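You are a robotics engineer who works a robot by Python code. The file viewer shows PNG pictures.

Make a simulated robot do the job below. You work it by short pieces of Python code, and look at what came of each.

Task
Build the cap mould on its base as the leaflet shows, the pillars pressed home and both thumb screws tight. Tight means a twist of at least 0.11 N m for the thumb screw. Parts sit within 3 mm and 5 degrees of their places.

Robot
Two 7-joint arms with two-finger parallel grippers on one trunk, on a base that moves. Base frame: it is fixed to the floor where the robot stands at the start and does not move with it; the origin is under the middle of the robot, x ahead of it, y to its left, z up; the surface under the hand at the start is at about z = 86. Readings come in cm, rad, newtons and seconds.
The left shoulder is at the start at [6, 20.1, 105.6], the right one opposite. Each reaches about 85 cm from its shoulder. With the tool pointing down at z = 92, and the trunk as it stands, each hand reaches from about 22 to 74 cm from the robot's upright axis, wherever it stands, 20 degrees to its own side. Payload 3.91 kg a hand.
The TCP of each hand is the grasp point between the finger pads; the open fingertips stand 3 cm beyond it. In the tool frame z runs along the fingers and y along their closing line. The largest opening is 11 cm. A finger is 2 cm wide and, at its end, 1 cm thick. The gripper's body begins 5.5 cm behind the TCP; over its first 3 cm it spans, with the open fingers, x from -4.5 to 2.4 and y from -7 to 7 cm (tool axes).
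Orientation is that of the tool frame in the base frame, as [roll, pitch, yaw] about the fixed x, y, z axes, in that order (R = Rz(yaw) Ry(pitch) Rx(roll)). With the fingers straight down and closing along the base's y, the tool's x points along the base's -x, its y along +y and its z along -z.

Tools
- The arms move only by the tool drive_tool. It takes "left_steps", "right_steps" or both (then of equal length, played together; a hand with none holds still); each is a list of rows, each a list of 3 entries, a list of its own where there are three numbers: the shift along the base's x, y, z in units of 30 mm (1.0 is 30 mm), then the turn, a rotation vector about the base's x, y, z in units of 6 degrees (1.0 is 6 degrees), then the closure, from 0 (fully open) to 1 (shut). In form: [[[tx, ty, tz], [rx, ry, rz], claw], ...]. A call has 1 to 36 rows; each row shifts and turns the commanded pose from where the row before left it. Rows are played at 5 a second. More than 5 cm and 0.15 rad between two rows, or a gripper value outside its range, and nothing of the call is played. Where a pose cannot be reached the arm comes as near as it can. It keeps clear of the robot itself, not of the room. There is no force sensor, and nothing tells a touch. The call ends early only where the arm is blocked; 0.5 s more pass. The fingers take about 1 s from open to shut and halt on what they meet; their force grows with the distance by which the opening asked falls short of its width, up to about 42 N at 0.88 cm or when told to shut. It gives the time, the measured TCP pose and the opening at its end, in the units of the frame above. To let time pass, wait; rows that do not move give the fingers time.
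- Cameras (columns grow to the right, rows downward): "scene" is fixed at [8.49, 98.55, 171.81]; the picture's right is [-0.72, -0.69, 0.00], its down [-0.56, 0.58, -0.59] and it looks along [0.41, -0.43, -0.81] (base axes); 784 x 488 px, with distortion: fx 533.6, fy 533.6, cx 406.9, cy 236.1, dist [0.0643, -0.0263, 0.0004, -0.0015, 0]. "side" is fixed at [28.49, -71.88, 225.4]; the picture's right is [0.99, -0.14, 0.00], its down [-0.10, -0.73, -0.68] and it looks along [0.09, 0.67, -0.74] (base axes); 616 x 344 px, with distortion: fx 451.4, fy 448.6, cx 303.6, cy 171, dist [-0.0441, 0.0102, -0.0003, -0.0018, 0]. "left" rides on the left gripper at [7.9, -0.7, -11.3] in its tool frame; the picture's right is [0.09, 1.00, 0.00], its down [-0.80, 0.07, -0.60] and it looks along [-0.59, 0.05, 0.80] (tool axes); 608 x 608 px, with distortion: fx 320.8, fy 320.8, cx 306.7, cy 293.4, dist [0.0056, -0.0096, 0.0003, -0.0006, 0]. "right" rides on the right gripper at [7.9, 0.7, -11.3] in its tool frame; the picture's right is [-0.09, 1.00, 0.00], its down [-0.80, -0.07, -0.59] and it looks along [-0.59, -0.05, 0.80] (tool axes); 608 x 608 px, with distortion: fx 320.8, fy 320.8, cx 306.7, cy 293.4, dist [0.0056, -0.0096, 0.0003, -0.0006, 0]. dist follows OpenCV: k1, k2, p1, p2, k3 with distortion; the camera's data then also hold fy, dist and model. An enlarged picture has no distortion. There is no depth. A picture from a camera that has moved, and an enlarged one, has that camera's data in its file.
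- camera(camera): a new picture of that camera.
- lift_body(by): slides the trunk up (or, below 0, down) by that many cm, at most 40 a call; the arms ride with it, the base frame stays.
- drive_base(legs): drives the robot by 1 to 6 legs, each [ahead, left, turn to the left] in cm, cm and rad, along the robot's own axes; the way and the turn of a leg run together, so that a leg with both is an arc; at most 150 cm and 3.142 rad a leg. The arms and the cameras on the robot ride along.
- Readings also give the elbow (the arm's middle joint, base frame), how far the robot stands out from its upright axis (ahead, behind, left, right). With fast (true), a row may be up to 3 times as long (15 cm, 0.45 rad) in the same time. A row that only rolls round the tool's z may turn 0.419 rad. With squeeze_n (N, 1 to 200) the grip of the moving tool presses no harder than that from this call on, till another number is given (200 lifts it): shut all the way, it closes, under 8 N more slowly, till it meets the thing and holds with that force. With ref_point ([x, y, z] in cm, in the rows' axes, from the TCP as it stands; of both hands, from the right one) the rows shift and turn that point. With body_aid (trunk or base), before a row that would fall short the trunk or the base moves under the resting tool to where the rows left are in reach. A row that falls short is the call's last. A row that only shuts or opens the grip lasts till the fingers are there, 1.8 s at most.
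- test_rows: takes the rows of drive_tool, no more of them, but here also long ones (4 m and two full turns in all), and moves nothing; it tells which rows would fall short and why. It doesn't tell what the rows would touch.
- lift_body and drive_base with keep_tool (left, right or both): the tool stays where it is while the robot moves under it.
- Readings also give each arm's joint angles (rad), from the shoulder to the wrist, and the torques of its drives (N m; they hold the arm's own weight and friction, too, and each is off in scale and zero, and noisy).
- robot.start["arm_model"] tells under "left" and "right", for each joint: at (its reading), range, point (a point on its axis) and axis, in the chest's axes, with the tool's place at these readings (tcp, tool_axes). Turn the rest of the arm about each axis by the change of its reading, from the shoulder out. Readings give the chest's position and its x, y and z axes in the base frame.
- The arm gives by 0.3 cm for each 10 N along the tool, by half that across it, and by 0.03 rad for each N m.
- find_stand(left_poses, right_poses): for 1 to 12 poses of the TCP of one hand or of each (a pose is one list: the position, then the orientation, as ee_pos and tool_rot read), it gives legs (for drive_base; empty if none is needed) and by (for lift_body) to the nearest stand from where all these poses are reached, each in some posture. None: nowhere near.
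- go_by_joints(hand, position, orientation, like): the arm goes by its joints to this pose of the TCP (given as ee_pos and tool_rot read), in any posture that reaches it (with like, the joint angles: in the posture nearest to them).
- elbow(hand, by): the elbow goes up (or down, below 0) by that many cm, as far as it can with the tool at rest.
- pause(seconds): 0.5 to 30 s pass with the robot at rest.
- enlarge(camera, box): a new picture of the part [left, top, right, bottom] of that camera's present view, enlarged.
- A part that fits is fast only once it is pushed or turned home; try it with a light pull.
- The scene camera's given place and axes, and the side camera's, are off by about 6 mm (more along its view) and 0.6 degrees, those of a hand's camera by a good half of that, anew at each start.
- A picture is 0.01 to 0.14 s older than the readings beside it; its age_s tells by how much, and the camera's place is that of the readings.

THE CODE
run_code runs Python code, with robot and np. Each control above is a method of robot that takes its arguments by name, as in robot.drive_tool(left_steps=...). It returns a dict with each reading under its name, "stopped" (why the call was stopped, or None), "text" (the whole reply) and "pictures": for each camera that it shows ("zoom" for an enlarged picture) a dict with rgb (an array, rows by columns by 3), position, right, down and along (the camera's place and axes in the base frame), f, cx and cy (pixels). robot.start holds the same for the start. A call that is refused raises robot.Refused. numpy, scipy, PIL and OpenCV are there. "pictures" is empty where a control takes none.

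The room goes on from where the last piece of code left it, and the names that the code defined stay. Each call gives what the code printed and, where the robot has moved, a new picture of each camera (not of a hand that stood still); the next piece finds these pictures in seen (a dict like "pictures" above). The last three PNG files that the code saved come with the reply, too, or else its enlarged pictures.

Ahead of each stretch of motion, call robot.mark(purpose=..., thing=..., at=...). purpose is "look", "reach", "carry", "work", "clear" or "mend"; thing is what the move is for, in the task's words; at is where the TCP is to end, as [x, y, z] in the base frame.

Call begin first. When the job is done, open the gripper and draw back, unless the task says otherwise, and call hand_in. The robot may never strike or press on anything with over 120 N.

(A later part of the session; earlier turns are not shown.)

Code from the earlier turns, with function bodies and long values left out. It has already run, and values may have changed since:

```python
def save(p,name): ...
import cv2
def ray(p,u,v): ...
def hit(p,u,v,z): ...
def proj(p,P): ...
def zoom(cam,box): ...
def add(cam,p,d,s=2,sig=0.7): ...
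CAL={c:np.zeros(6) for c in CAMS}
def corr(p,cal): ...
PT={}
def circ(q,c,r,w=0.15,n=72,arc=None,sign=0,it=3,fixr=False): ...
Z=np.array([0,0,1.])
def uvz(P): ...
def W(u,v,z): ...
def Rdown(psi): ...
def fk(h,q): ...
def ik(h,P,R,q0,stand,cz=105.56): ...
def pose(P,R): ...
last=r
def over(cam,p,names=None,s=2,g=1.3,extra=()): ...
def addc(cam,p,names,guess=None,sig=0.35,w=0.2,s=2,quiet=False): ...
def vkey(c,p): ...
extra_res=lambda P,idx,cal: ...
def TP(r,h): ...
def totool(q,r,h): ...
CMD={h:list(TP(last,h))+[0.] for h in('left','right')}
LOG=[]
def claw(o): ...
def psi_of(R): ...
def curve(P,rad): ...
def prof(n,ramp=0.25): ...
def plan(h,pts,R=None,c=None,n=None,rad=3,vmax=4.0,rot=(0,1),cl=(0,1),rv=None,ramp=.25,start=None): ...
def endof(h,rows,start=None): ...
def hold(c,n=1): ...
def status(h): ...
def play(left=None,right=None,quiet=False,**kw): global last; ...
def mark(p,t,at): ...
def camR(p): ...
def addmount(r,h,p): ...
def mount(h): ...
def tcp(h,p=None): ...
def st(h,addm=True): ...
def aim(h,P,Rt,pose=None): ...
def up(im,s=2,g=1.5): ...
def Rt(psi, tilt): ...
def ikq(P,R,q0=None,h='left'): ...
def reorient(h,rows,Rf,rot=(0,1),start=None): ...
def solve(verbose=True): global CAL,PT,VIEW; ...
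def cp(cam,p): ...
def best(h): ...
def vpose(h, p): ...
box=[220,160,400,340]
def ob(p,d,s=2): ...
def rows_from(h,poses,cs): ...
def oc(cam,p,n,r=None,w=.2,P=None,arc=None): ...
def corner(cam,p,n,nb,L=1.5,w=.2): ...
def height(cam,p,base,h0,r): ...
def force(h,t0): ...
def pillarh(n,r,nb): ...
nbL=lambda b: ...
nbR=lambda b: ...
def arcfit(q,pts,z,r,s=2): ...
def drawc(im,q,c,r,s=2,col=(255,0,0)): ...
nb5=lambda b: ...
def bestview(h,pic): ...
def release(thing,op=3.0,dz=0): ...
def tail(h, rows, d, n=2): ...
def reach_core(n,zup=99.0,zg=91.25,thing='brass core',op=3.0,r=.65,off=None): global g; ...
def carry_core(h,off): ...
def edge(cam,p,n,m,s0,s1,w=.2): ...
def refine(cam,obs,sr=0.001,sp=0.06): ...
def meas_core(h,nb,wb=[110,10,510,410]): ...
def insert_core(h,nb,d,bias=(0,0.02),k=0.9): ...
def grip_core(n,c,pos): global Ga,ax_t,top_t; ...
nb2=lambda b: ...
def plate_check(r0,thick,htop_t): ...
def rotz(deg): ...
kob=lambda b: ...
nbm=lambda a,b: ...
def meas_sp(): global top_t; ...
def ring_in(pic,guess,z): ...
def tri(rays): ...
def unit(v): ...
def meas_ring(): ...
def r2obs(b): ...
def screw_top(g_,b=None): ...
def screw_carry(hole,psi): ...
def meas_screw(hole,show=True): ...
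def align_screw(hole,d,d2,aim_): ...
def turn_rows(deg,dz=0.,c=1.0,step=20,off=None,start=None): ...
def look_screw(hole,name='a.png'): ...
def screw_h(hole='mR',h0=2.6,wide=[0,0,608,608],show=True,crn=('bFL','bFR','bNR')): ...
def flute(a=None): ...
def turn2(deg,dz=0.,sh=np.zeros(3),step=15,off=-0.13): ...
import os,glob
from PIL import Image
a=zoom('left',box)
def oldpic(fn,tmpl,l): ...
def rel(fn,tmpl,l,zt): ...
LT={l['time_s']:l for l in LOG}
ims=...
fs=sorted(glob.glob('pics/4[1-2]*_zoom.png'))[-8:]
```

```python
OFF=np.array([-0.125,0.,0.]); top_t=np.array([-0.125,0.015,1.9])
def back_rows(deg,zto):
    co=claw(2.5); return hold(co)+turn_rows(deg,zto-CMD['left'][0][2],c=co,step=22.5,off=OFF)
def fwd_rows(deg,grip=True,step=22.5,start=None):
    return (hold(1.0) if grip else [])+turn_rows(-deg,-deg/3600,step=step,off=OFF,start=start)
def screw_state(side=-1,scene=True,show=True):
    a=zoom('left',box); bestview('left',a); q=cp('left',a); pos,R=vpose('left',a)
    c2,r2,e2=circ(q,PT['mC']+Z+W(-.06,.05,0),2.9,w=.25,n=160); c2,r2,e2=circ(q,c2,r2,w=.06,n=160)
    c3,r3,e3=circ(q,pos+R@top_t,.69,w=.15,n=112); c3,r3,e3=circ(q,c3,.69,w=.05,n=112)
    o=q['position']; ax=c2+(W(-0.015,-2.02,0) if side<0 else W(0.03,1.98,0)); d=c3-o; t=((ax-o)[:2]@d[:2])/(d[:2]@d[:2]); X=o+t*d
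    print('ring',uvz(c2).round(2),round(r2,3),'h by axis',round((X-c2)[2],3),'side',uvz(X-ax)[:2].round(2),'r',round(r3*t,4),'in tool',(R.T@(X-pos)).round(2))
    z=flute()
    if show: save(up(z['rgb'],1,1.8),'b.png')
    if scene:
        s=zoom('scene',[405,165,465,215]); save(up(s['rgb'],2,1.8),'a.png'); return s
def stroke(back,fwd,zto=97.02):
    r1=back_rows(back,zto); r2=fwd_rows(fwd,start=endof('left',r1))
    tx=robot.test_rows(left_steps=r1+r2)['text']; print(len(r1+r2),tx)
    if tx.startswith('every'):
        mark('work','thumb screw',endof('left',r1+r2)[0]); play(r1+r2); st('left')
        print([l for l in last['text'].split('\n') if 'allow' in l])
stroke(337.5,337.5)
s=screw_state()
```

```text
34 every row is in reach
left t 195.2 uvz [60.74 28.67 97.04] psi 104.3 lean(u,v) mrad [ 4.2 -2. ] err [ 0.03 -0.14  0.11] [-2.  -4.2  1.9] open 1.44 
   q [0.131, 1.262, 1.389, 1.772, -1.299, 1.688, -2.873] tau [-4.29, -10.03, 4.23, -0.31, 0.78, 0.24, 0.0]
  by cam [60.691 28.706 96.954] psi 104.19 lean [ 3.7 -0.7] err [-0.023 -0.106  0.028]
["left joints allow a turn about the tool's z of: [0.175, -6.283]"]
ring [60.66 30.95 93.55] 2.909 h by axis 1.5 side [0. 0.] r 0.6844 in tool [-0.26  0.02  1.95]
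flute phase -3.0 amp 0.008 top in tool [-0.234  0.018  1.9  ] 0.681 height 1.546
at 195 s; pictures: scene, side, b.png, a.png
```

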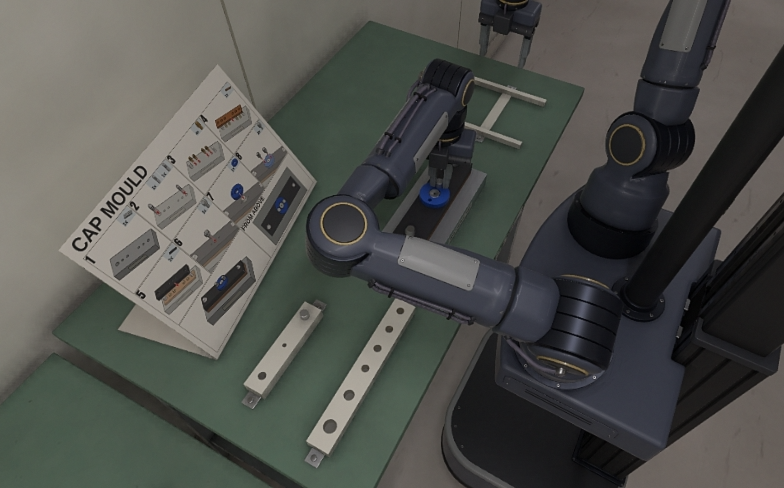

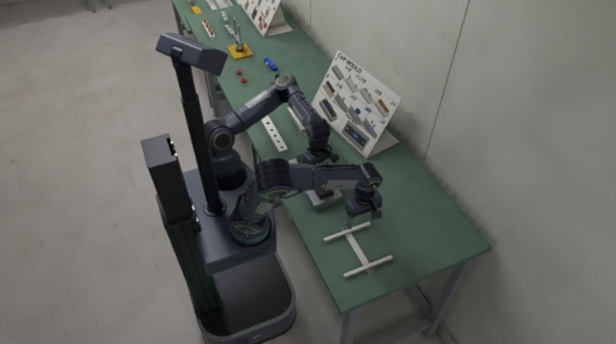

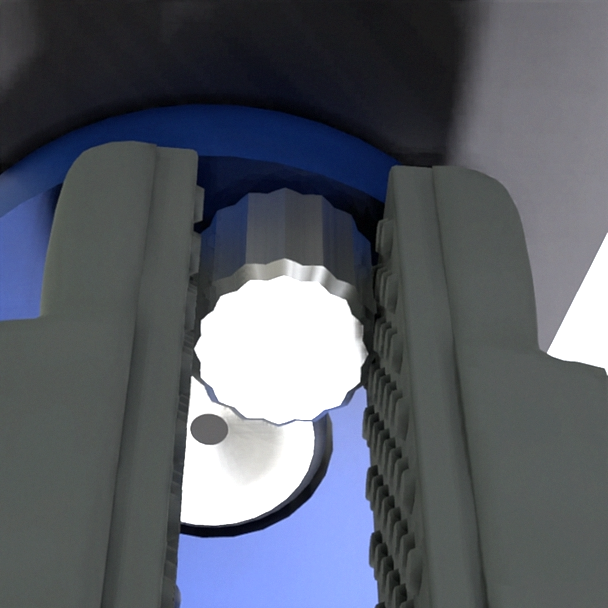

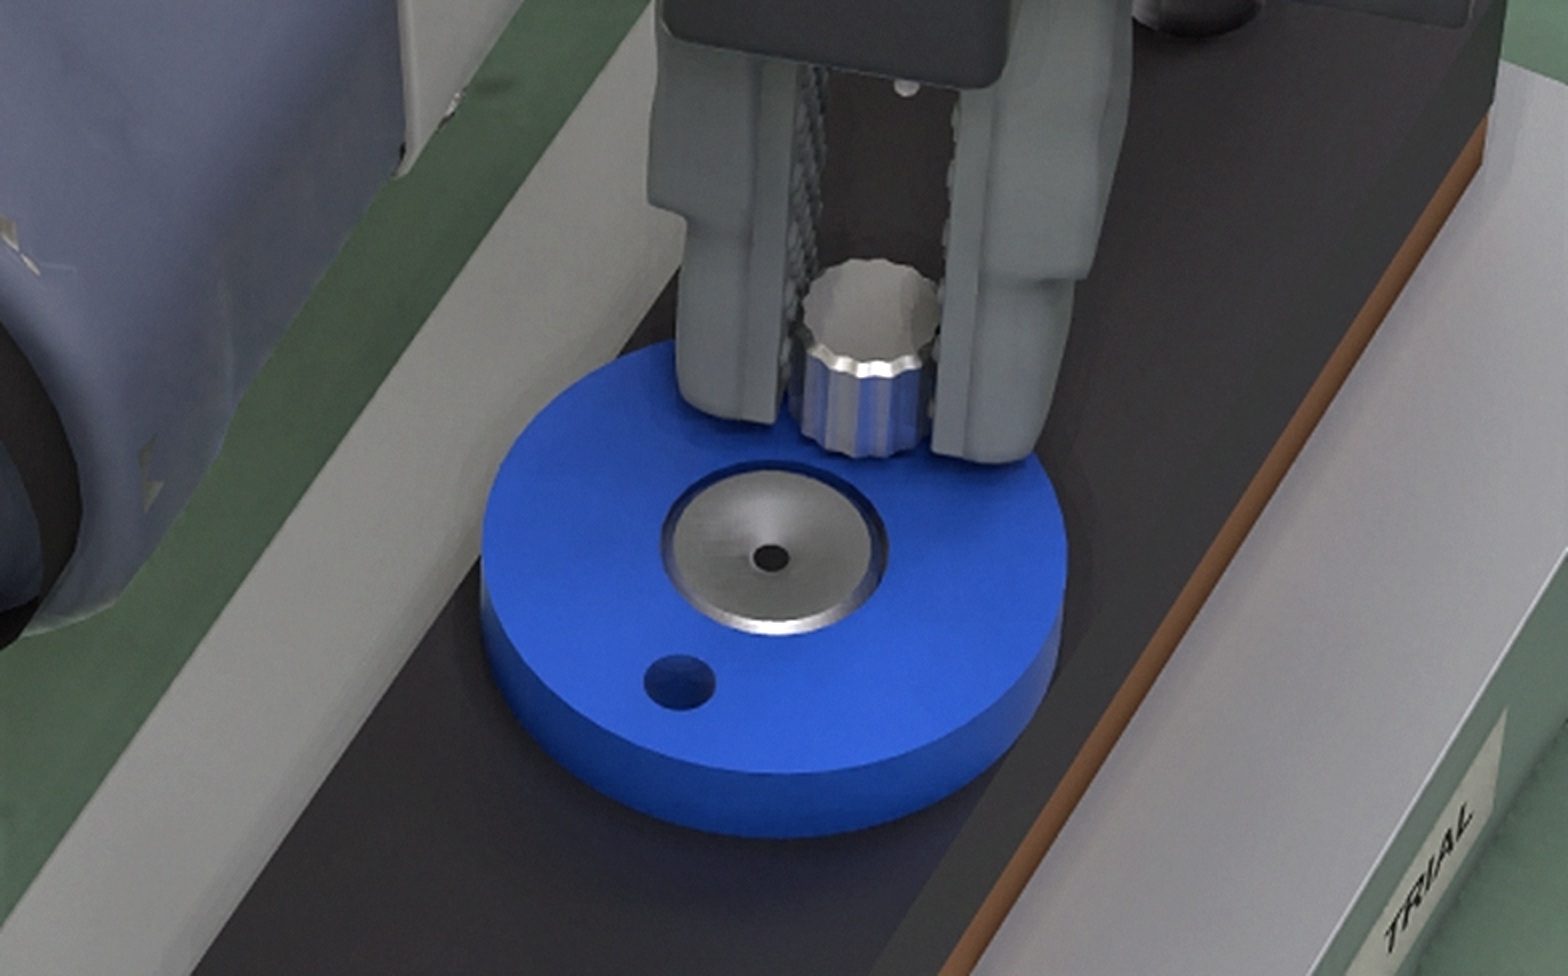

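```python
def addshift(rows,sh):
    w=np.array([np.linalg.norm(r[1]) for r in rows]); w/=w.sum()
    for r,x in zip(rows,w): r[0]=[float(a+b*x/3) for a,b in zip(r[0],sh)]
    return rows
def stroke(back,fwd,zto=97.02,sh=np.zeros(3),sh2=np.zeros(3)):
    r1=addshift(back_rows(back,zto),sh); r2=addshift(fwd_rows(fwd,start=endof('left',r1)),sh2)
    tx=robot.test_rows(left_steps=r1+r2)['text']; print(len(r1+r2),tx)
    if tx.startswith('every'):
        mark('work','thumb screw',endof('left',r1+r2)[0]); play(r1+r2); st('left')
        print([l for l in last['text'].split('\n') if 'allow' in l])
stroke(337.5,337.5,zto=96.98,sh=W(0.04,0.1,0),sh2=W(-0.04,-0.1,0))
s=screw_state()
```

```text
34 every row is in reach
left t 203.8 uvz [60.6  28.78 96.8 ] psi 104.0 lean(u,v) mrad [-0.4  8.1] err [-0.11 -0.03 -0.09] [ 8.1  0.4 -2.1] open 1.4 
   q [0.129, 1.267, 1.395, 1.766, -1.299, 1.703, -2.876] tau [-4.57, -9.99, 4.2, -1.95, -0.26, -0.66, -0.07]
  by cam [60.669 28.863 96.756] psi 104.16 lean [0.4 9. ] err [-0.045  0.052 -0.13 ]
["left joints allow a turn about the tool's z of: [0.175, -6.283]"]
ring [60.61 30.89 93.55] 2.894 h by axis 1.403 side [0.02 0.01] r 0.6816 in tool [-0.04  0.01  1.82]
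flute phase -4.0 amp 0.008 top in tool [-0.096  0.02   1.9  ] 0.684 height 1.328
at 204 s; pictures: scene, side, b.png, a.png
```

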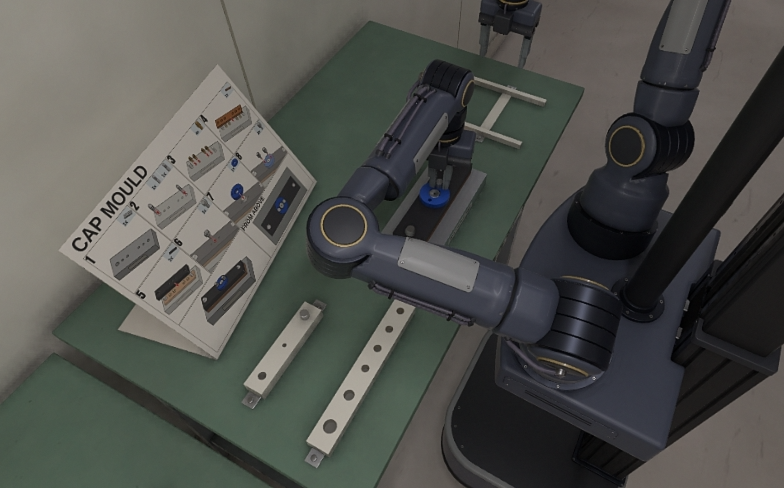

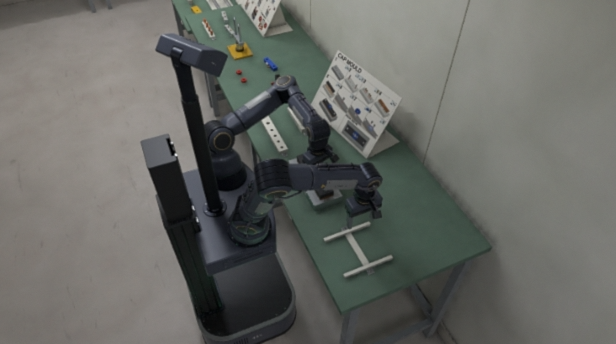

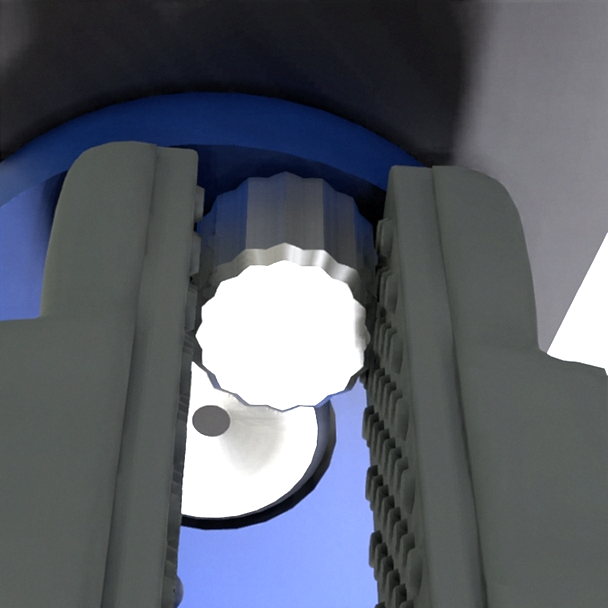

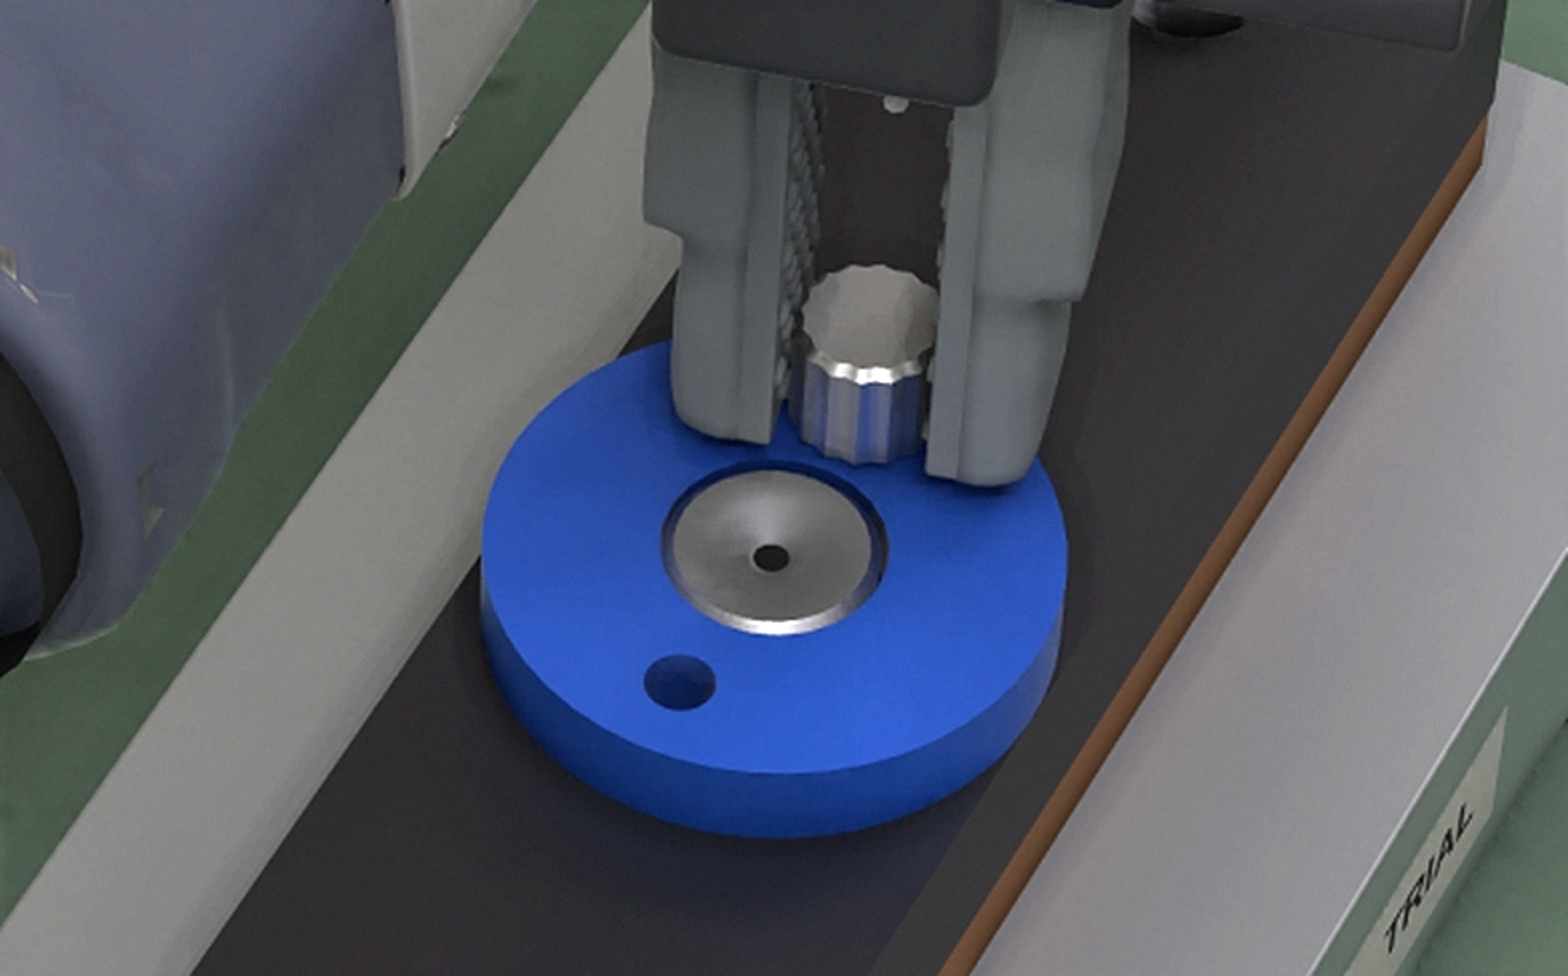

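```python
z=zoom('left',[260,210,360,310]); q,pos,R=oldpic('pics/456_zoom.png',z,LT[179.2])
c3,r3,e3=circ(q,pos+R@np.array([-.12,.03,1.79]),.69,w=.06,n=112); print(R.T@(c3-pos),r3)
def ray(q,u,v): return q['along']+q['right']*(u-q['cx'])/q['f']+q['down']*(v-q['cy'])/q['f']
o=q['position']
# width at the chamfer's lower edge
for rt in (0.75,0.775,0.8):
    out=[]
    for u,v in ((577,367),(576,508),(575,544)):
        d=ray(q,(u+.5)/2-.5,(v+.5)/2-.5); rr=rt if v<540 else rt-.08
        f=lambda t: np.linalg.norm((o+t*d-c3)[:2])-rr
        from scipy.optimize import brentq
        t0=((c3-o)[:2]@d[:2])/(d[:2]@d[:2]); t=brentq(f,1,t0); out.append(round((o+t*d-c3)[2],3))
    print(rt,out)
pl=[]
for u,v in ((369,675),(764,686)):
    d=ray(q,(u+.5)/2-.5,(v+.5)/2-.5); pl.append(o+d*(c3[2]-.1-o[2])/d[2])
print('tip radius',np.linalg.norm(pl[0]-pl[1])/2)
```

```text
[-0.142  0.03   1.79 ] 0.6863254757475158
0.75 [np.float64(-1.407), np.float64(-0.208), np.float64(-0.064)]
0.775 [np.float64(-1.358), np.float64(-0.163), np.float64(-0.021)]
0.8 [np.float64(-1.31), np.float64(-0.119), np.float64(0.023)]
tip radius 0.7954272702443427
at 204 s; pictures: 509_zoom.png
```

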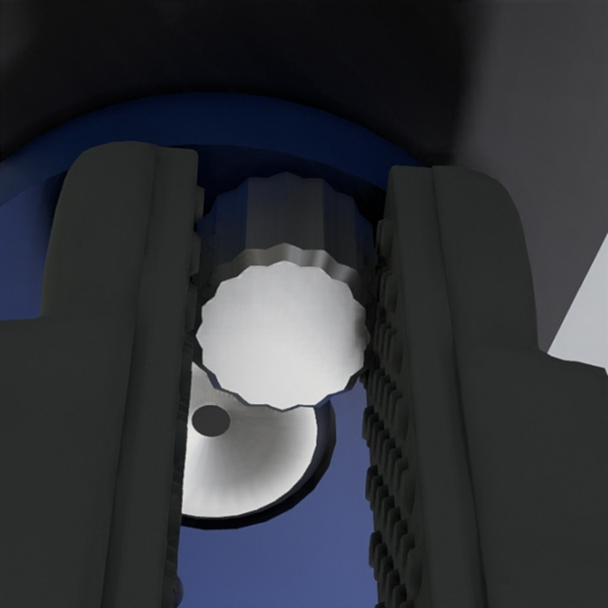

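```python
top_t=np.array([-0.125,0.015,2.0])
r1=addshift(back_rows(180,96.98),W(0.0,0.03,0)); r2=fwd_rows(50,step=15,start=endof('left',r1))
tx=robot.test_rows(left_steps=r1+r2)['text']; print(len(r1+r2),tx)
mark('work','thumb screw',endof('left',r1+r2)[0]); play(r1+r2); st('left')
s=screw_state()
```

```text
16 every row is in reach
left t 209.1 uvz [60.75 29.03 96.97] psi -125.8 lean(u,v) mrad [1.7 1.3] err [-0.01 -0.03  0.  ] [ 1.3 -1.7  1. ] open 1.4 
   q [0.079, 1.061, 1.182, 1.778, -1.133, 1.48, -0.686] tau [-3.93, -10.07, 4.31, -1.51, 0.55, 0.71, -0.06]
  by cam [60.838 29.197 96.894] psi -125.80 lean [1.5 0.1] err [ 0.081  0.133 -0.072]
ring [60.72 30.98 93.55] 2.907 h by axis 1.406 side [ 0. -0.] r 0.6849 in tool [-0.18  0.02  1.98]
flute phase -4.2 amp 0.008 top in tool [-0.199  0.036  2.   ] 0.691 height 1.381
at 209 s; pictures: scene, left, side, b.png, a.png
```

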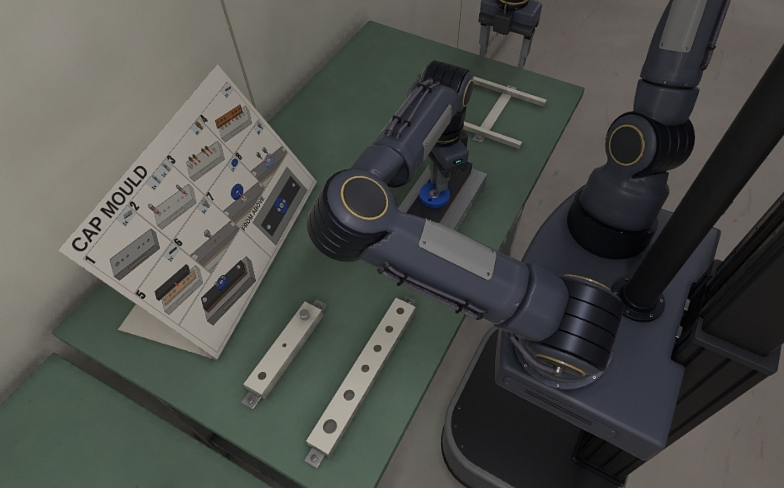

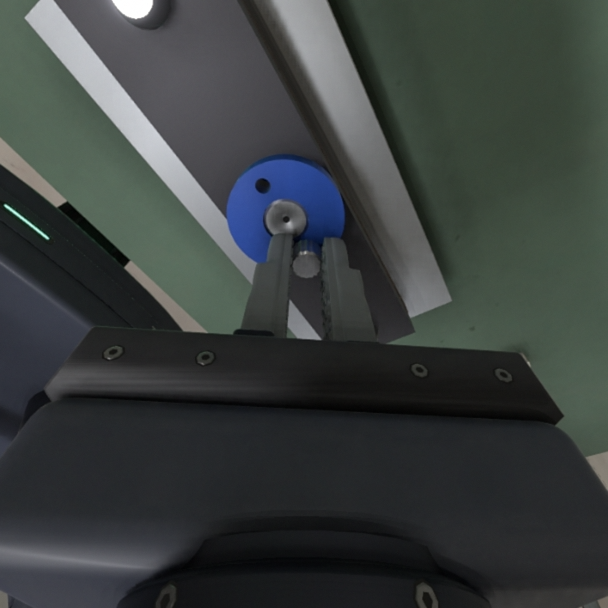

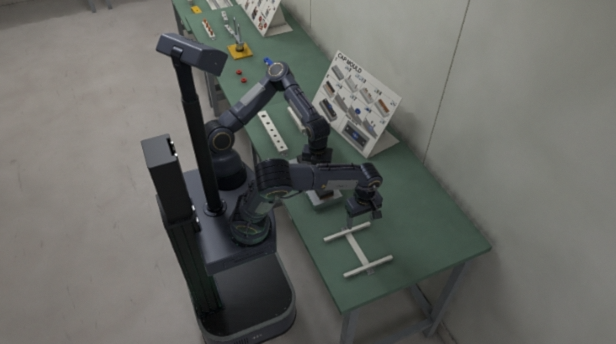

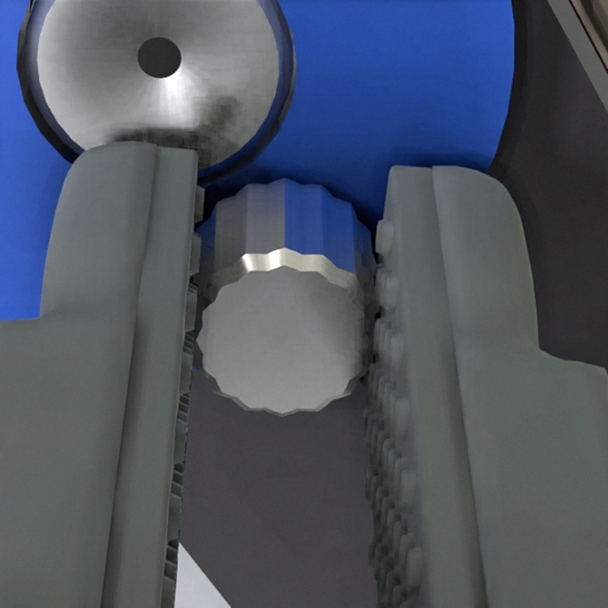

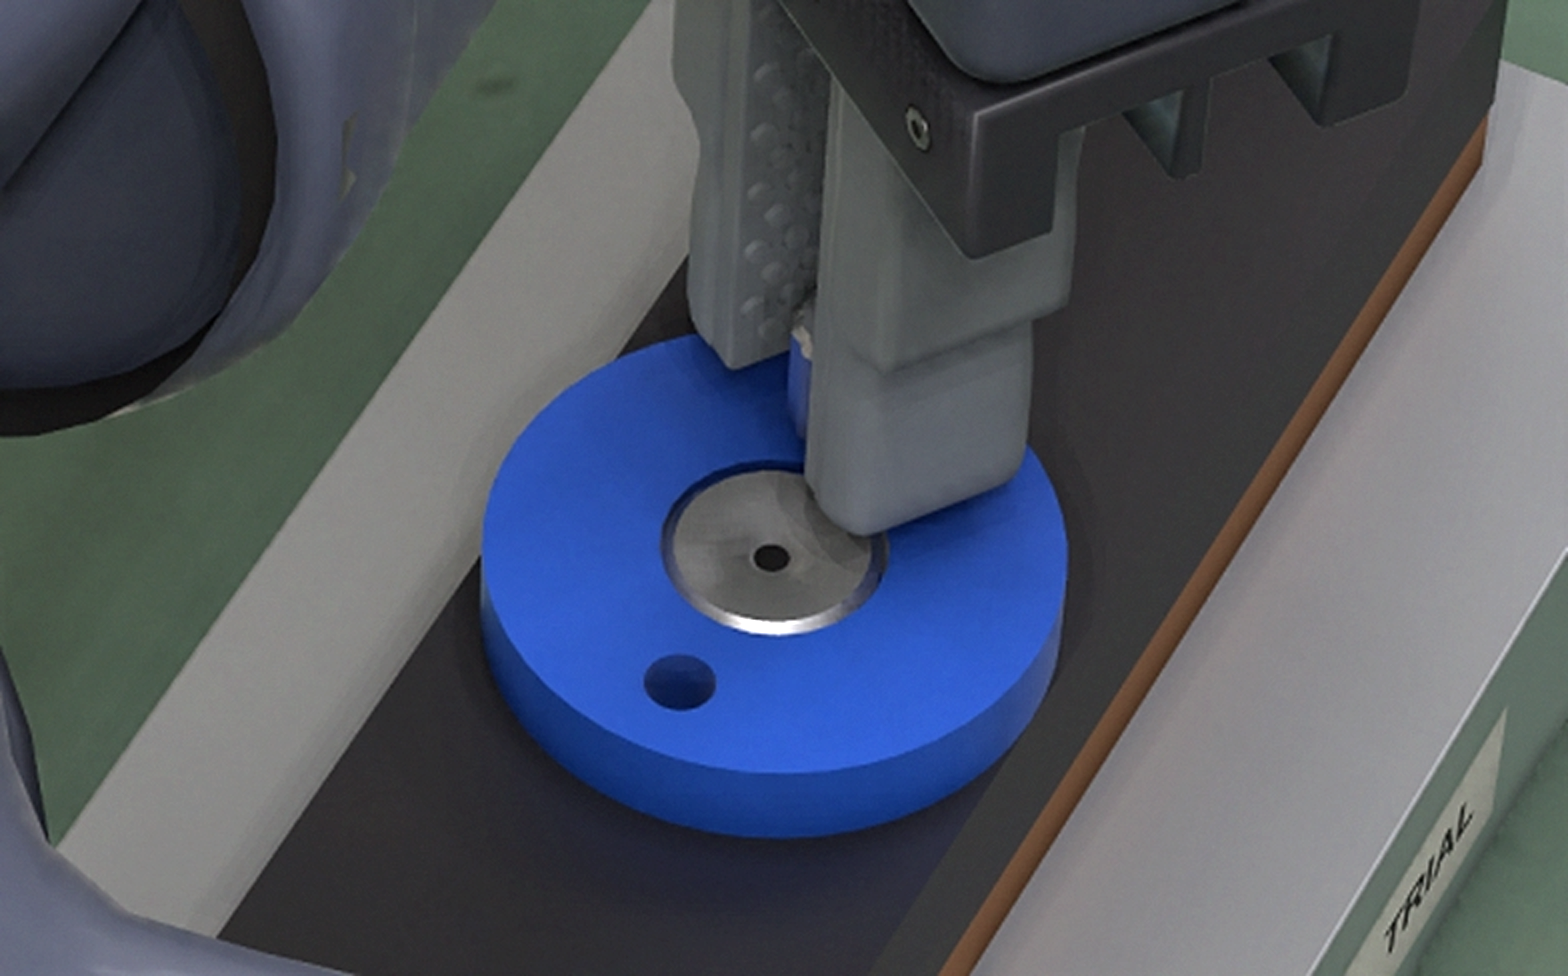

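```python
rows=fwd_rows(56,grip=False,step=15)
mark('work','thumb screw',endof('left',rows)[0]); play(rows); st('left')
s=screw_state()
```

```text
left t 210.4 uvz [60.93 28.92 96.86] psi 178.5 lean(u,v) mrad [-1.9  2.6] err [ 0.12 -0.04 -0.09] [2.7 1.9 5.4] open 1.47 
   q [0.11, 1.157, 1.281, 1.77, -1.211, 1.578, -1.623] tau [-4.32, -9.74, 4.09, -1.35, 0.19, 0.06, -0.09]
  by cam [60.889 29.019 96.807] psi 178.31 lean [-0.7  1.9] err [ 0.081  0.06  -0.144]
ring [60.81 30.98 93.55] 2.89 h by axis 1.387 side [-0.    0.02] r 0.6815 in tool [-0.11  0.01  1.9 ]
flute phase -6.6 amp 0.008 top in tool [-0.181  0.017  2.   ] 0.685 height 1.282
at 210 s; pictures: scene, left, side, b.png, a.png
```

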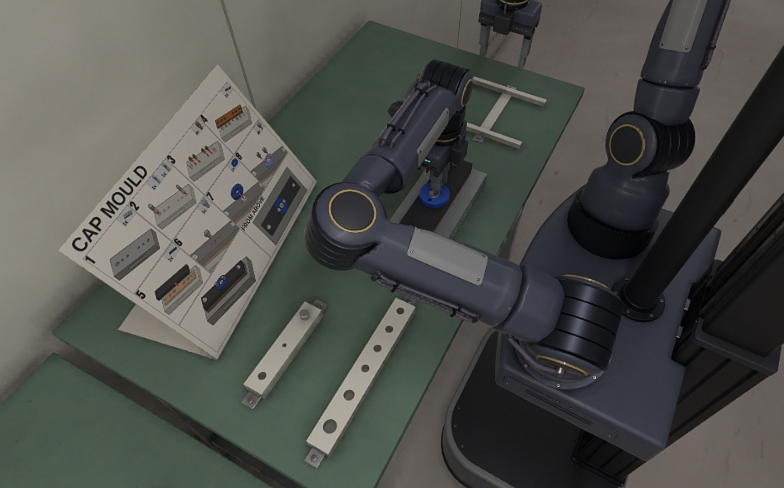

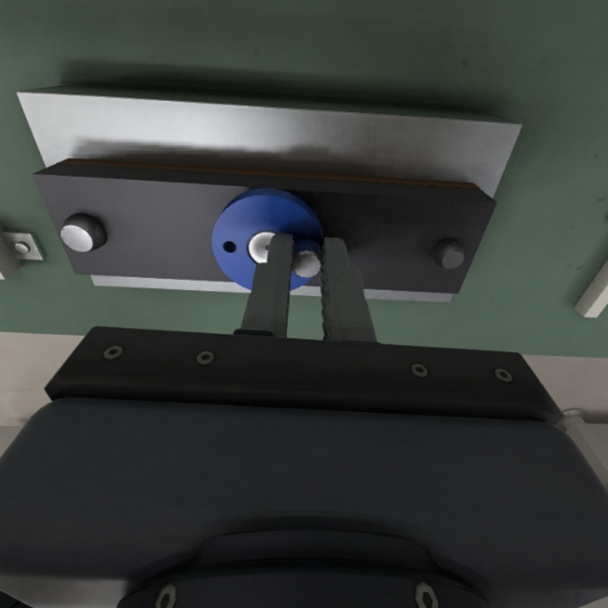

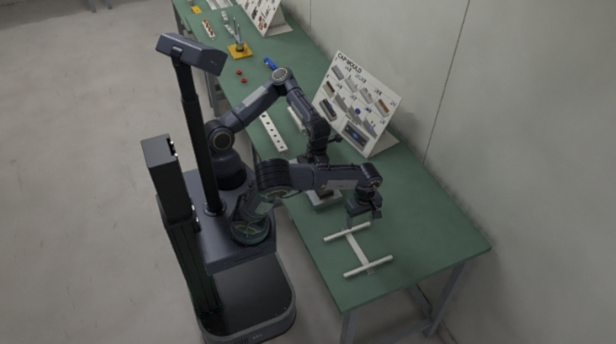

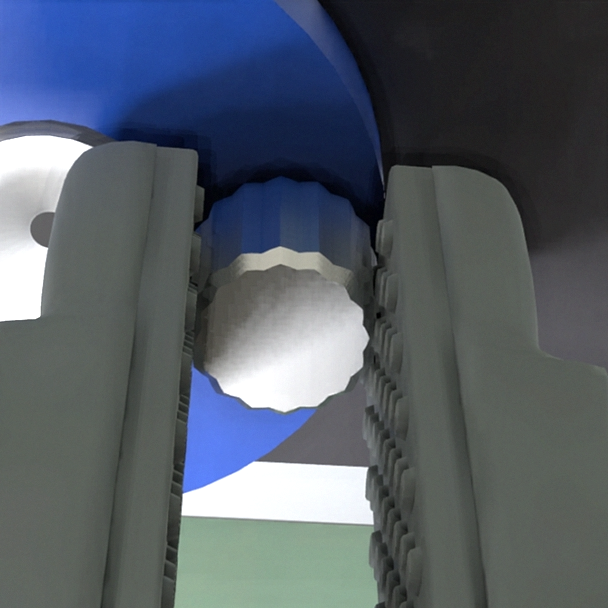

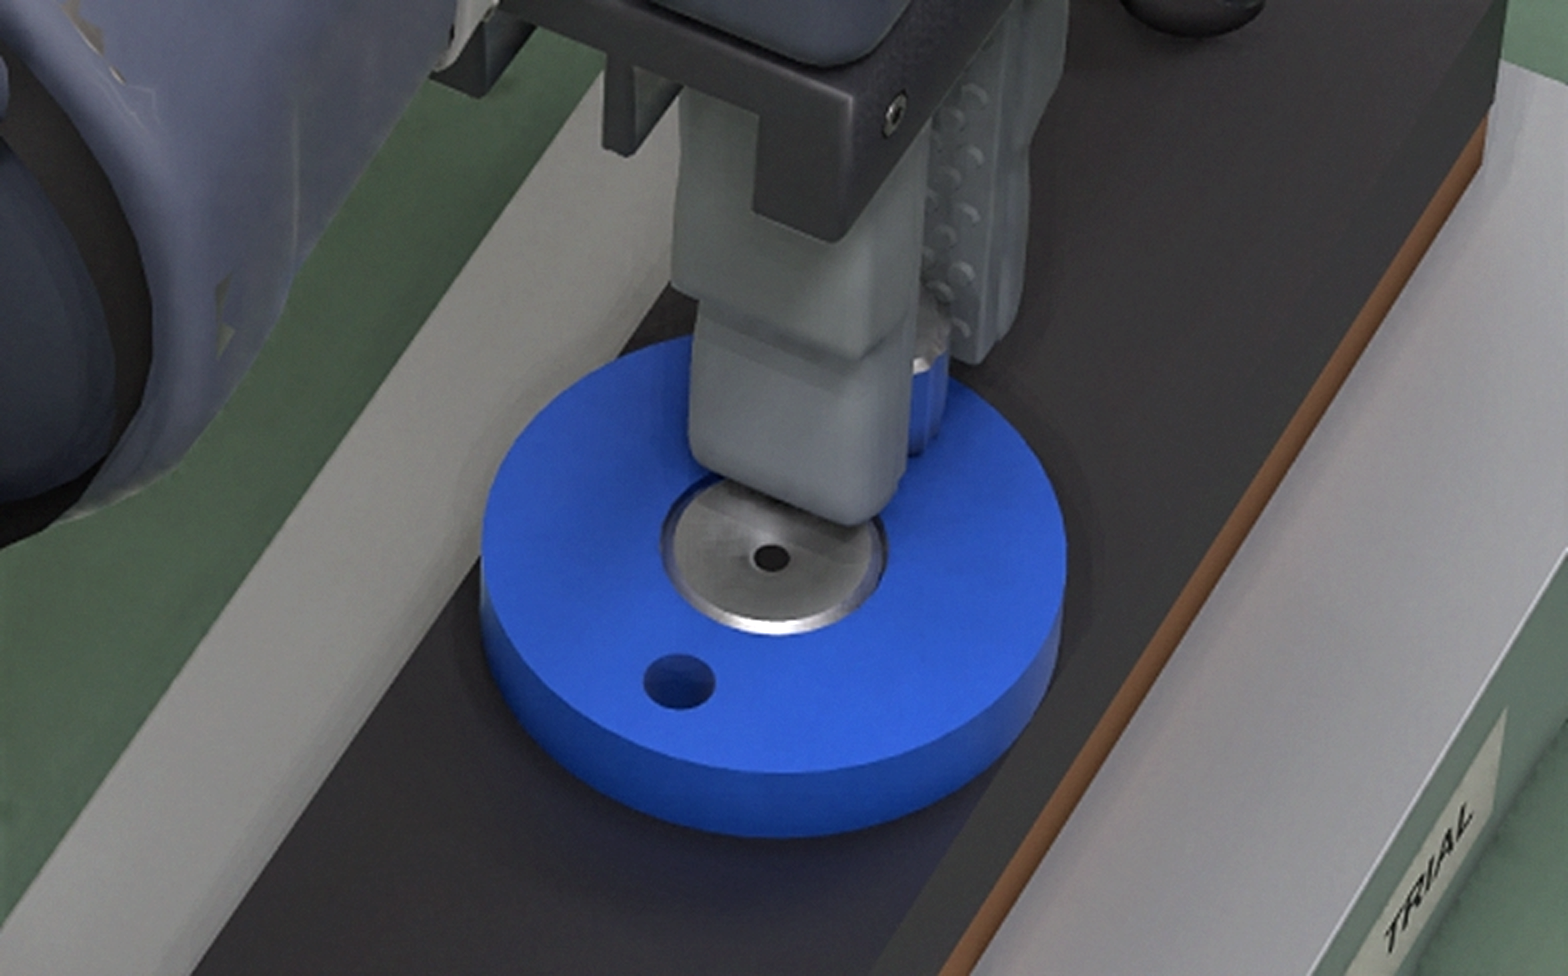

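```python
r=robot.camera(camera='left'); print([k for k in r]); print(r['text'])
rows=fwd_rows(12,grip=False,step=6)
mark('work','thumb screw',endof('left',rows)[0]); play(rows); st('left')
s=screw_state(scene=False)
```

```text
['stopped', 'text', 'taken', 'pictures']
taken
left t 211.3 uvz [60.89 28.91 96.86] psi 166.4 lean(u,v) mrad [-3.3 -0.8] err [ 0.09 -0.02 -0.09] [-0.8  3.3  3.8] open 1.47 
   q [0.119, 1.182, 1.307, 1.772, -1.23, 1.602, -1.824] tau [-3.94, -9.31, 3.59, -0.97, 0.57, 0.24, -0.07]
  by cam [60.753 28.83  96.901] psi 166.29 lean [-3.  -2.9] err [-0.052 -0.103 -0.046]
ring [60.73 30.89 93.55] 2.901 h by axis 1.402 side [0.   0.01] r 0.6805 in tool [-0.1   0.01  1.93]
flute phase -9.9 amp 0.008 top in tool [-0.15   0.024  2.   ] 0.684 height 1.33
at 211 s; pictures: scene, left, side, b.png
```

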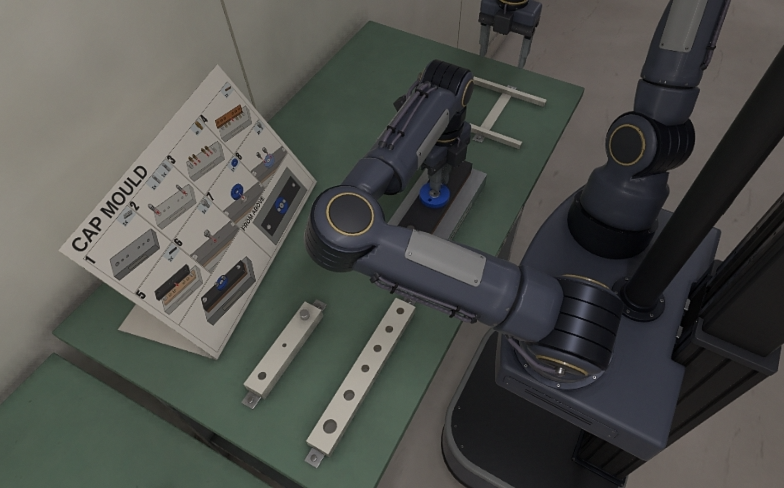

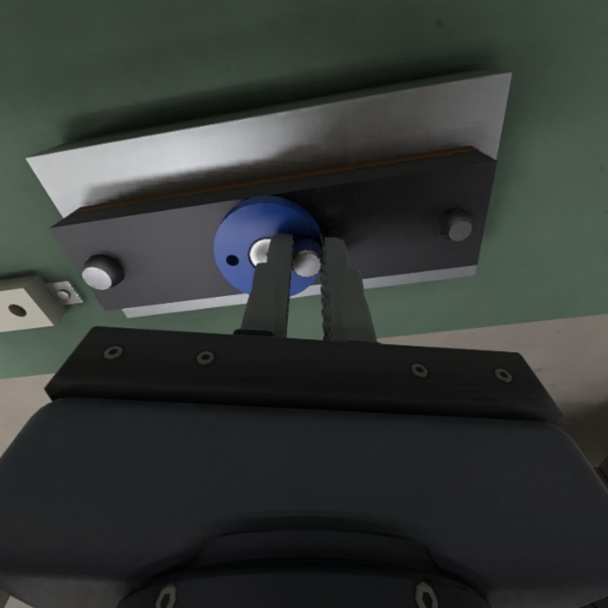

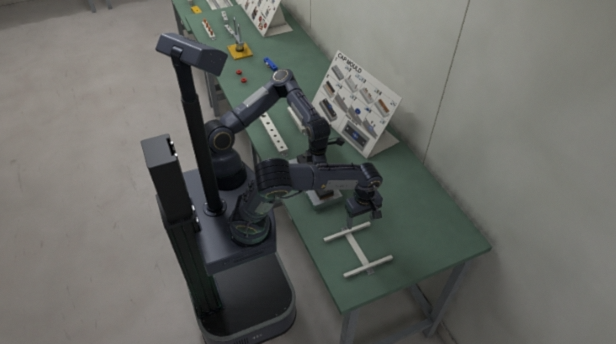

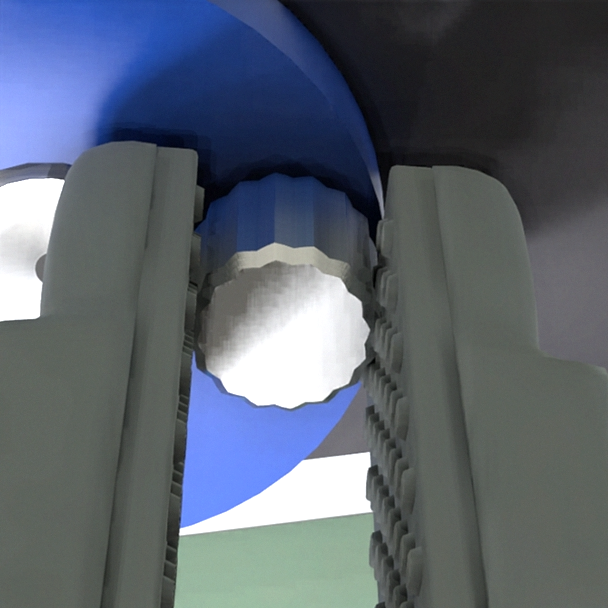

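```python
rows=hold(1.0,1)+fwd_rows(18,grip=False,step=6)
mark('work','thumb screw',endof('left',rows)[0]); play(rows,squeeze_n=36); st('left')
s=screw_state(scene=False)
```

```text
left t 212.8 uvz [60.76 28.83 96.96] psi 148.4 lean(u,v) mrad [2.5 0.3] err [-0.03 -0.06  0.02] [ 0.3 -2.5  4. ] open 1.35 
   q [0.124, 1.211, 1.335, 1.773, -1.258, 1.632, -2.124] tau [-4.78, -9.81, 3.89, -1.15, 0.31, -0.2, -0.17]
  by cam [60.727 28.768 96.87 ] psi 148.28 lean [0.7 0.5] err [-0.063 -0.129 -0.072]
ring [60.66 30.87 93.55] 2.908 h by axis 1.414 side [-0. -0.] r 0.682 in tool [-0.11  0.01  1.95]
flute phase -10.4 amp 0.008 top in tool [-0.143  0.022  2.   ] 0.683 height 1.363
at 213 s; pictures: scene, left, side, b.png
```

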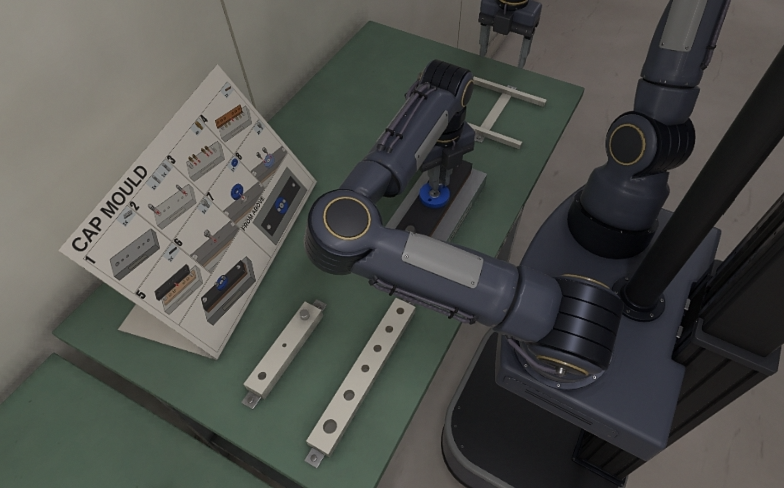

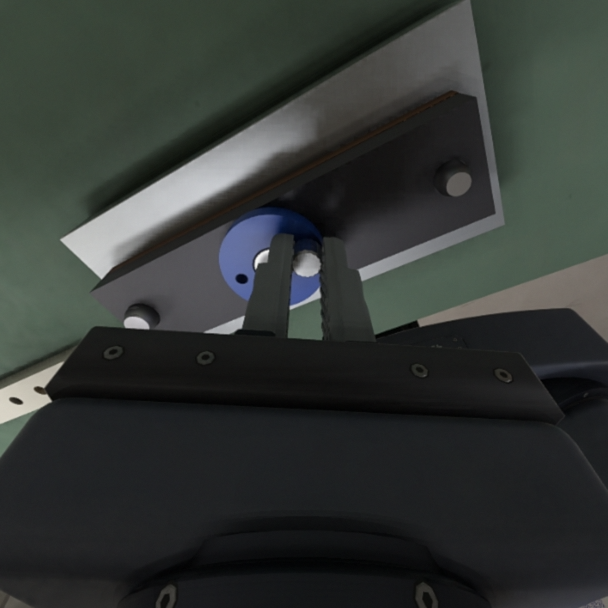

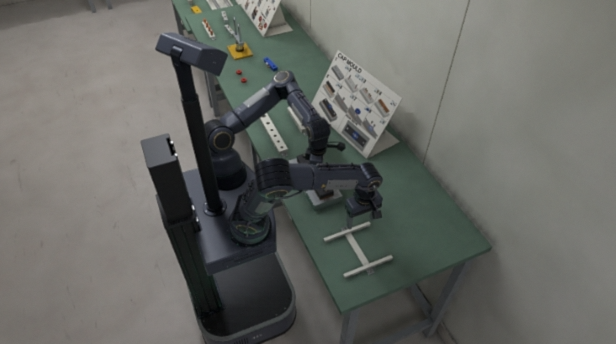

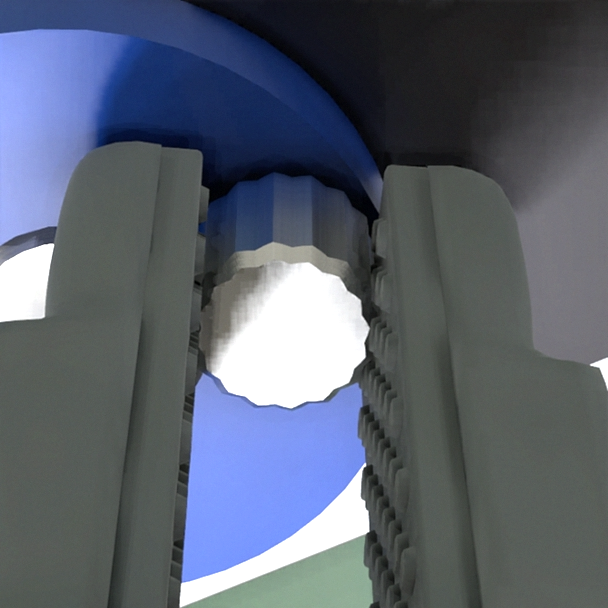

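```python
rows=fwd_rows(15,grip=False,step=6)
mark('work','thumb screw',endof('left',rows)[0]); play(rows); st('left')
s=screw_state()
print([ (l['time_s'],l['left_joint torques'][6]) for l in LOG[-20:]])
```

```text
left t 213.9 uvz [60.76 28.82 96.96] psi 133.5 lean(u,v) mrad [1.9 1.8] err [-0.01 -0.05  0.02] [ 1.8 -1.9  6.8] open 1.34 
   q [0.127, 1.229, 1.361, 1.77, -1.271, 1.66, -2.375] tau [-5.64, -9.09, 4.21, -0.58, 0.91, -0.35, -0.21]
  by cam [60.846 28.757 96.901] psi 133.55 lean [0.8 0.4] err [ 0.077 -0.115 -0.037]
ring [60.72 30.88 93.55] 2.911 h by axis 1.422 side [-0.01 -0.01] r 0.683 in tool [-0.11  0.03  1.96]
flute phase -11.0 amp 0.007 top in tool [-0.143  0.038  2.   ] 0.686 height 1.379
[(161.4, -0.03), (166.4, -0.05), (167.3, 0.01), (167.8, 0.02), (169.4, 0.02), (171.4, -0.03), (173.3, 0.0), (174.8, -0.03), (179.2, -0.05), (182.6, -0.03), (184.0, 0.02), (185.3, 0.02), (186.4, -0.03), (195.2, 0.0), (203.8, -0.07), (209.1, -0.06), (210.4, -0.09), (211.3, -0.07), (212.8, -0.17), (213.9, -0.21)]
at 214 s; pictures: scene, left, side, b.png, a.png
```

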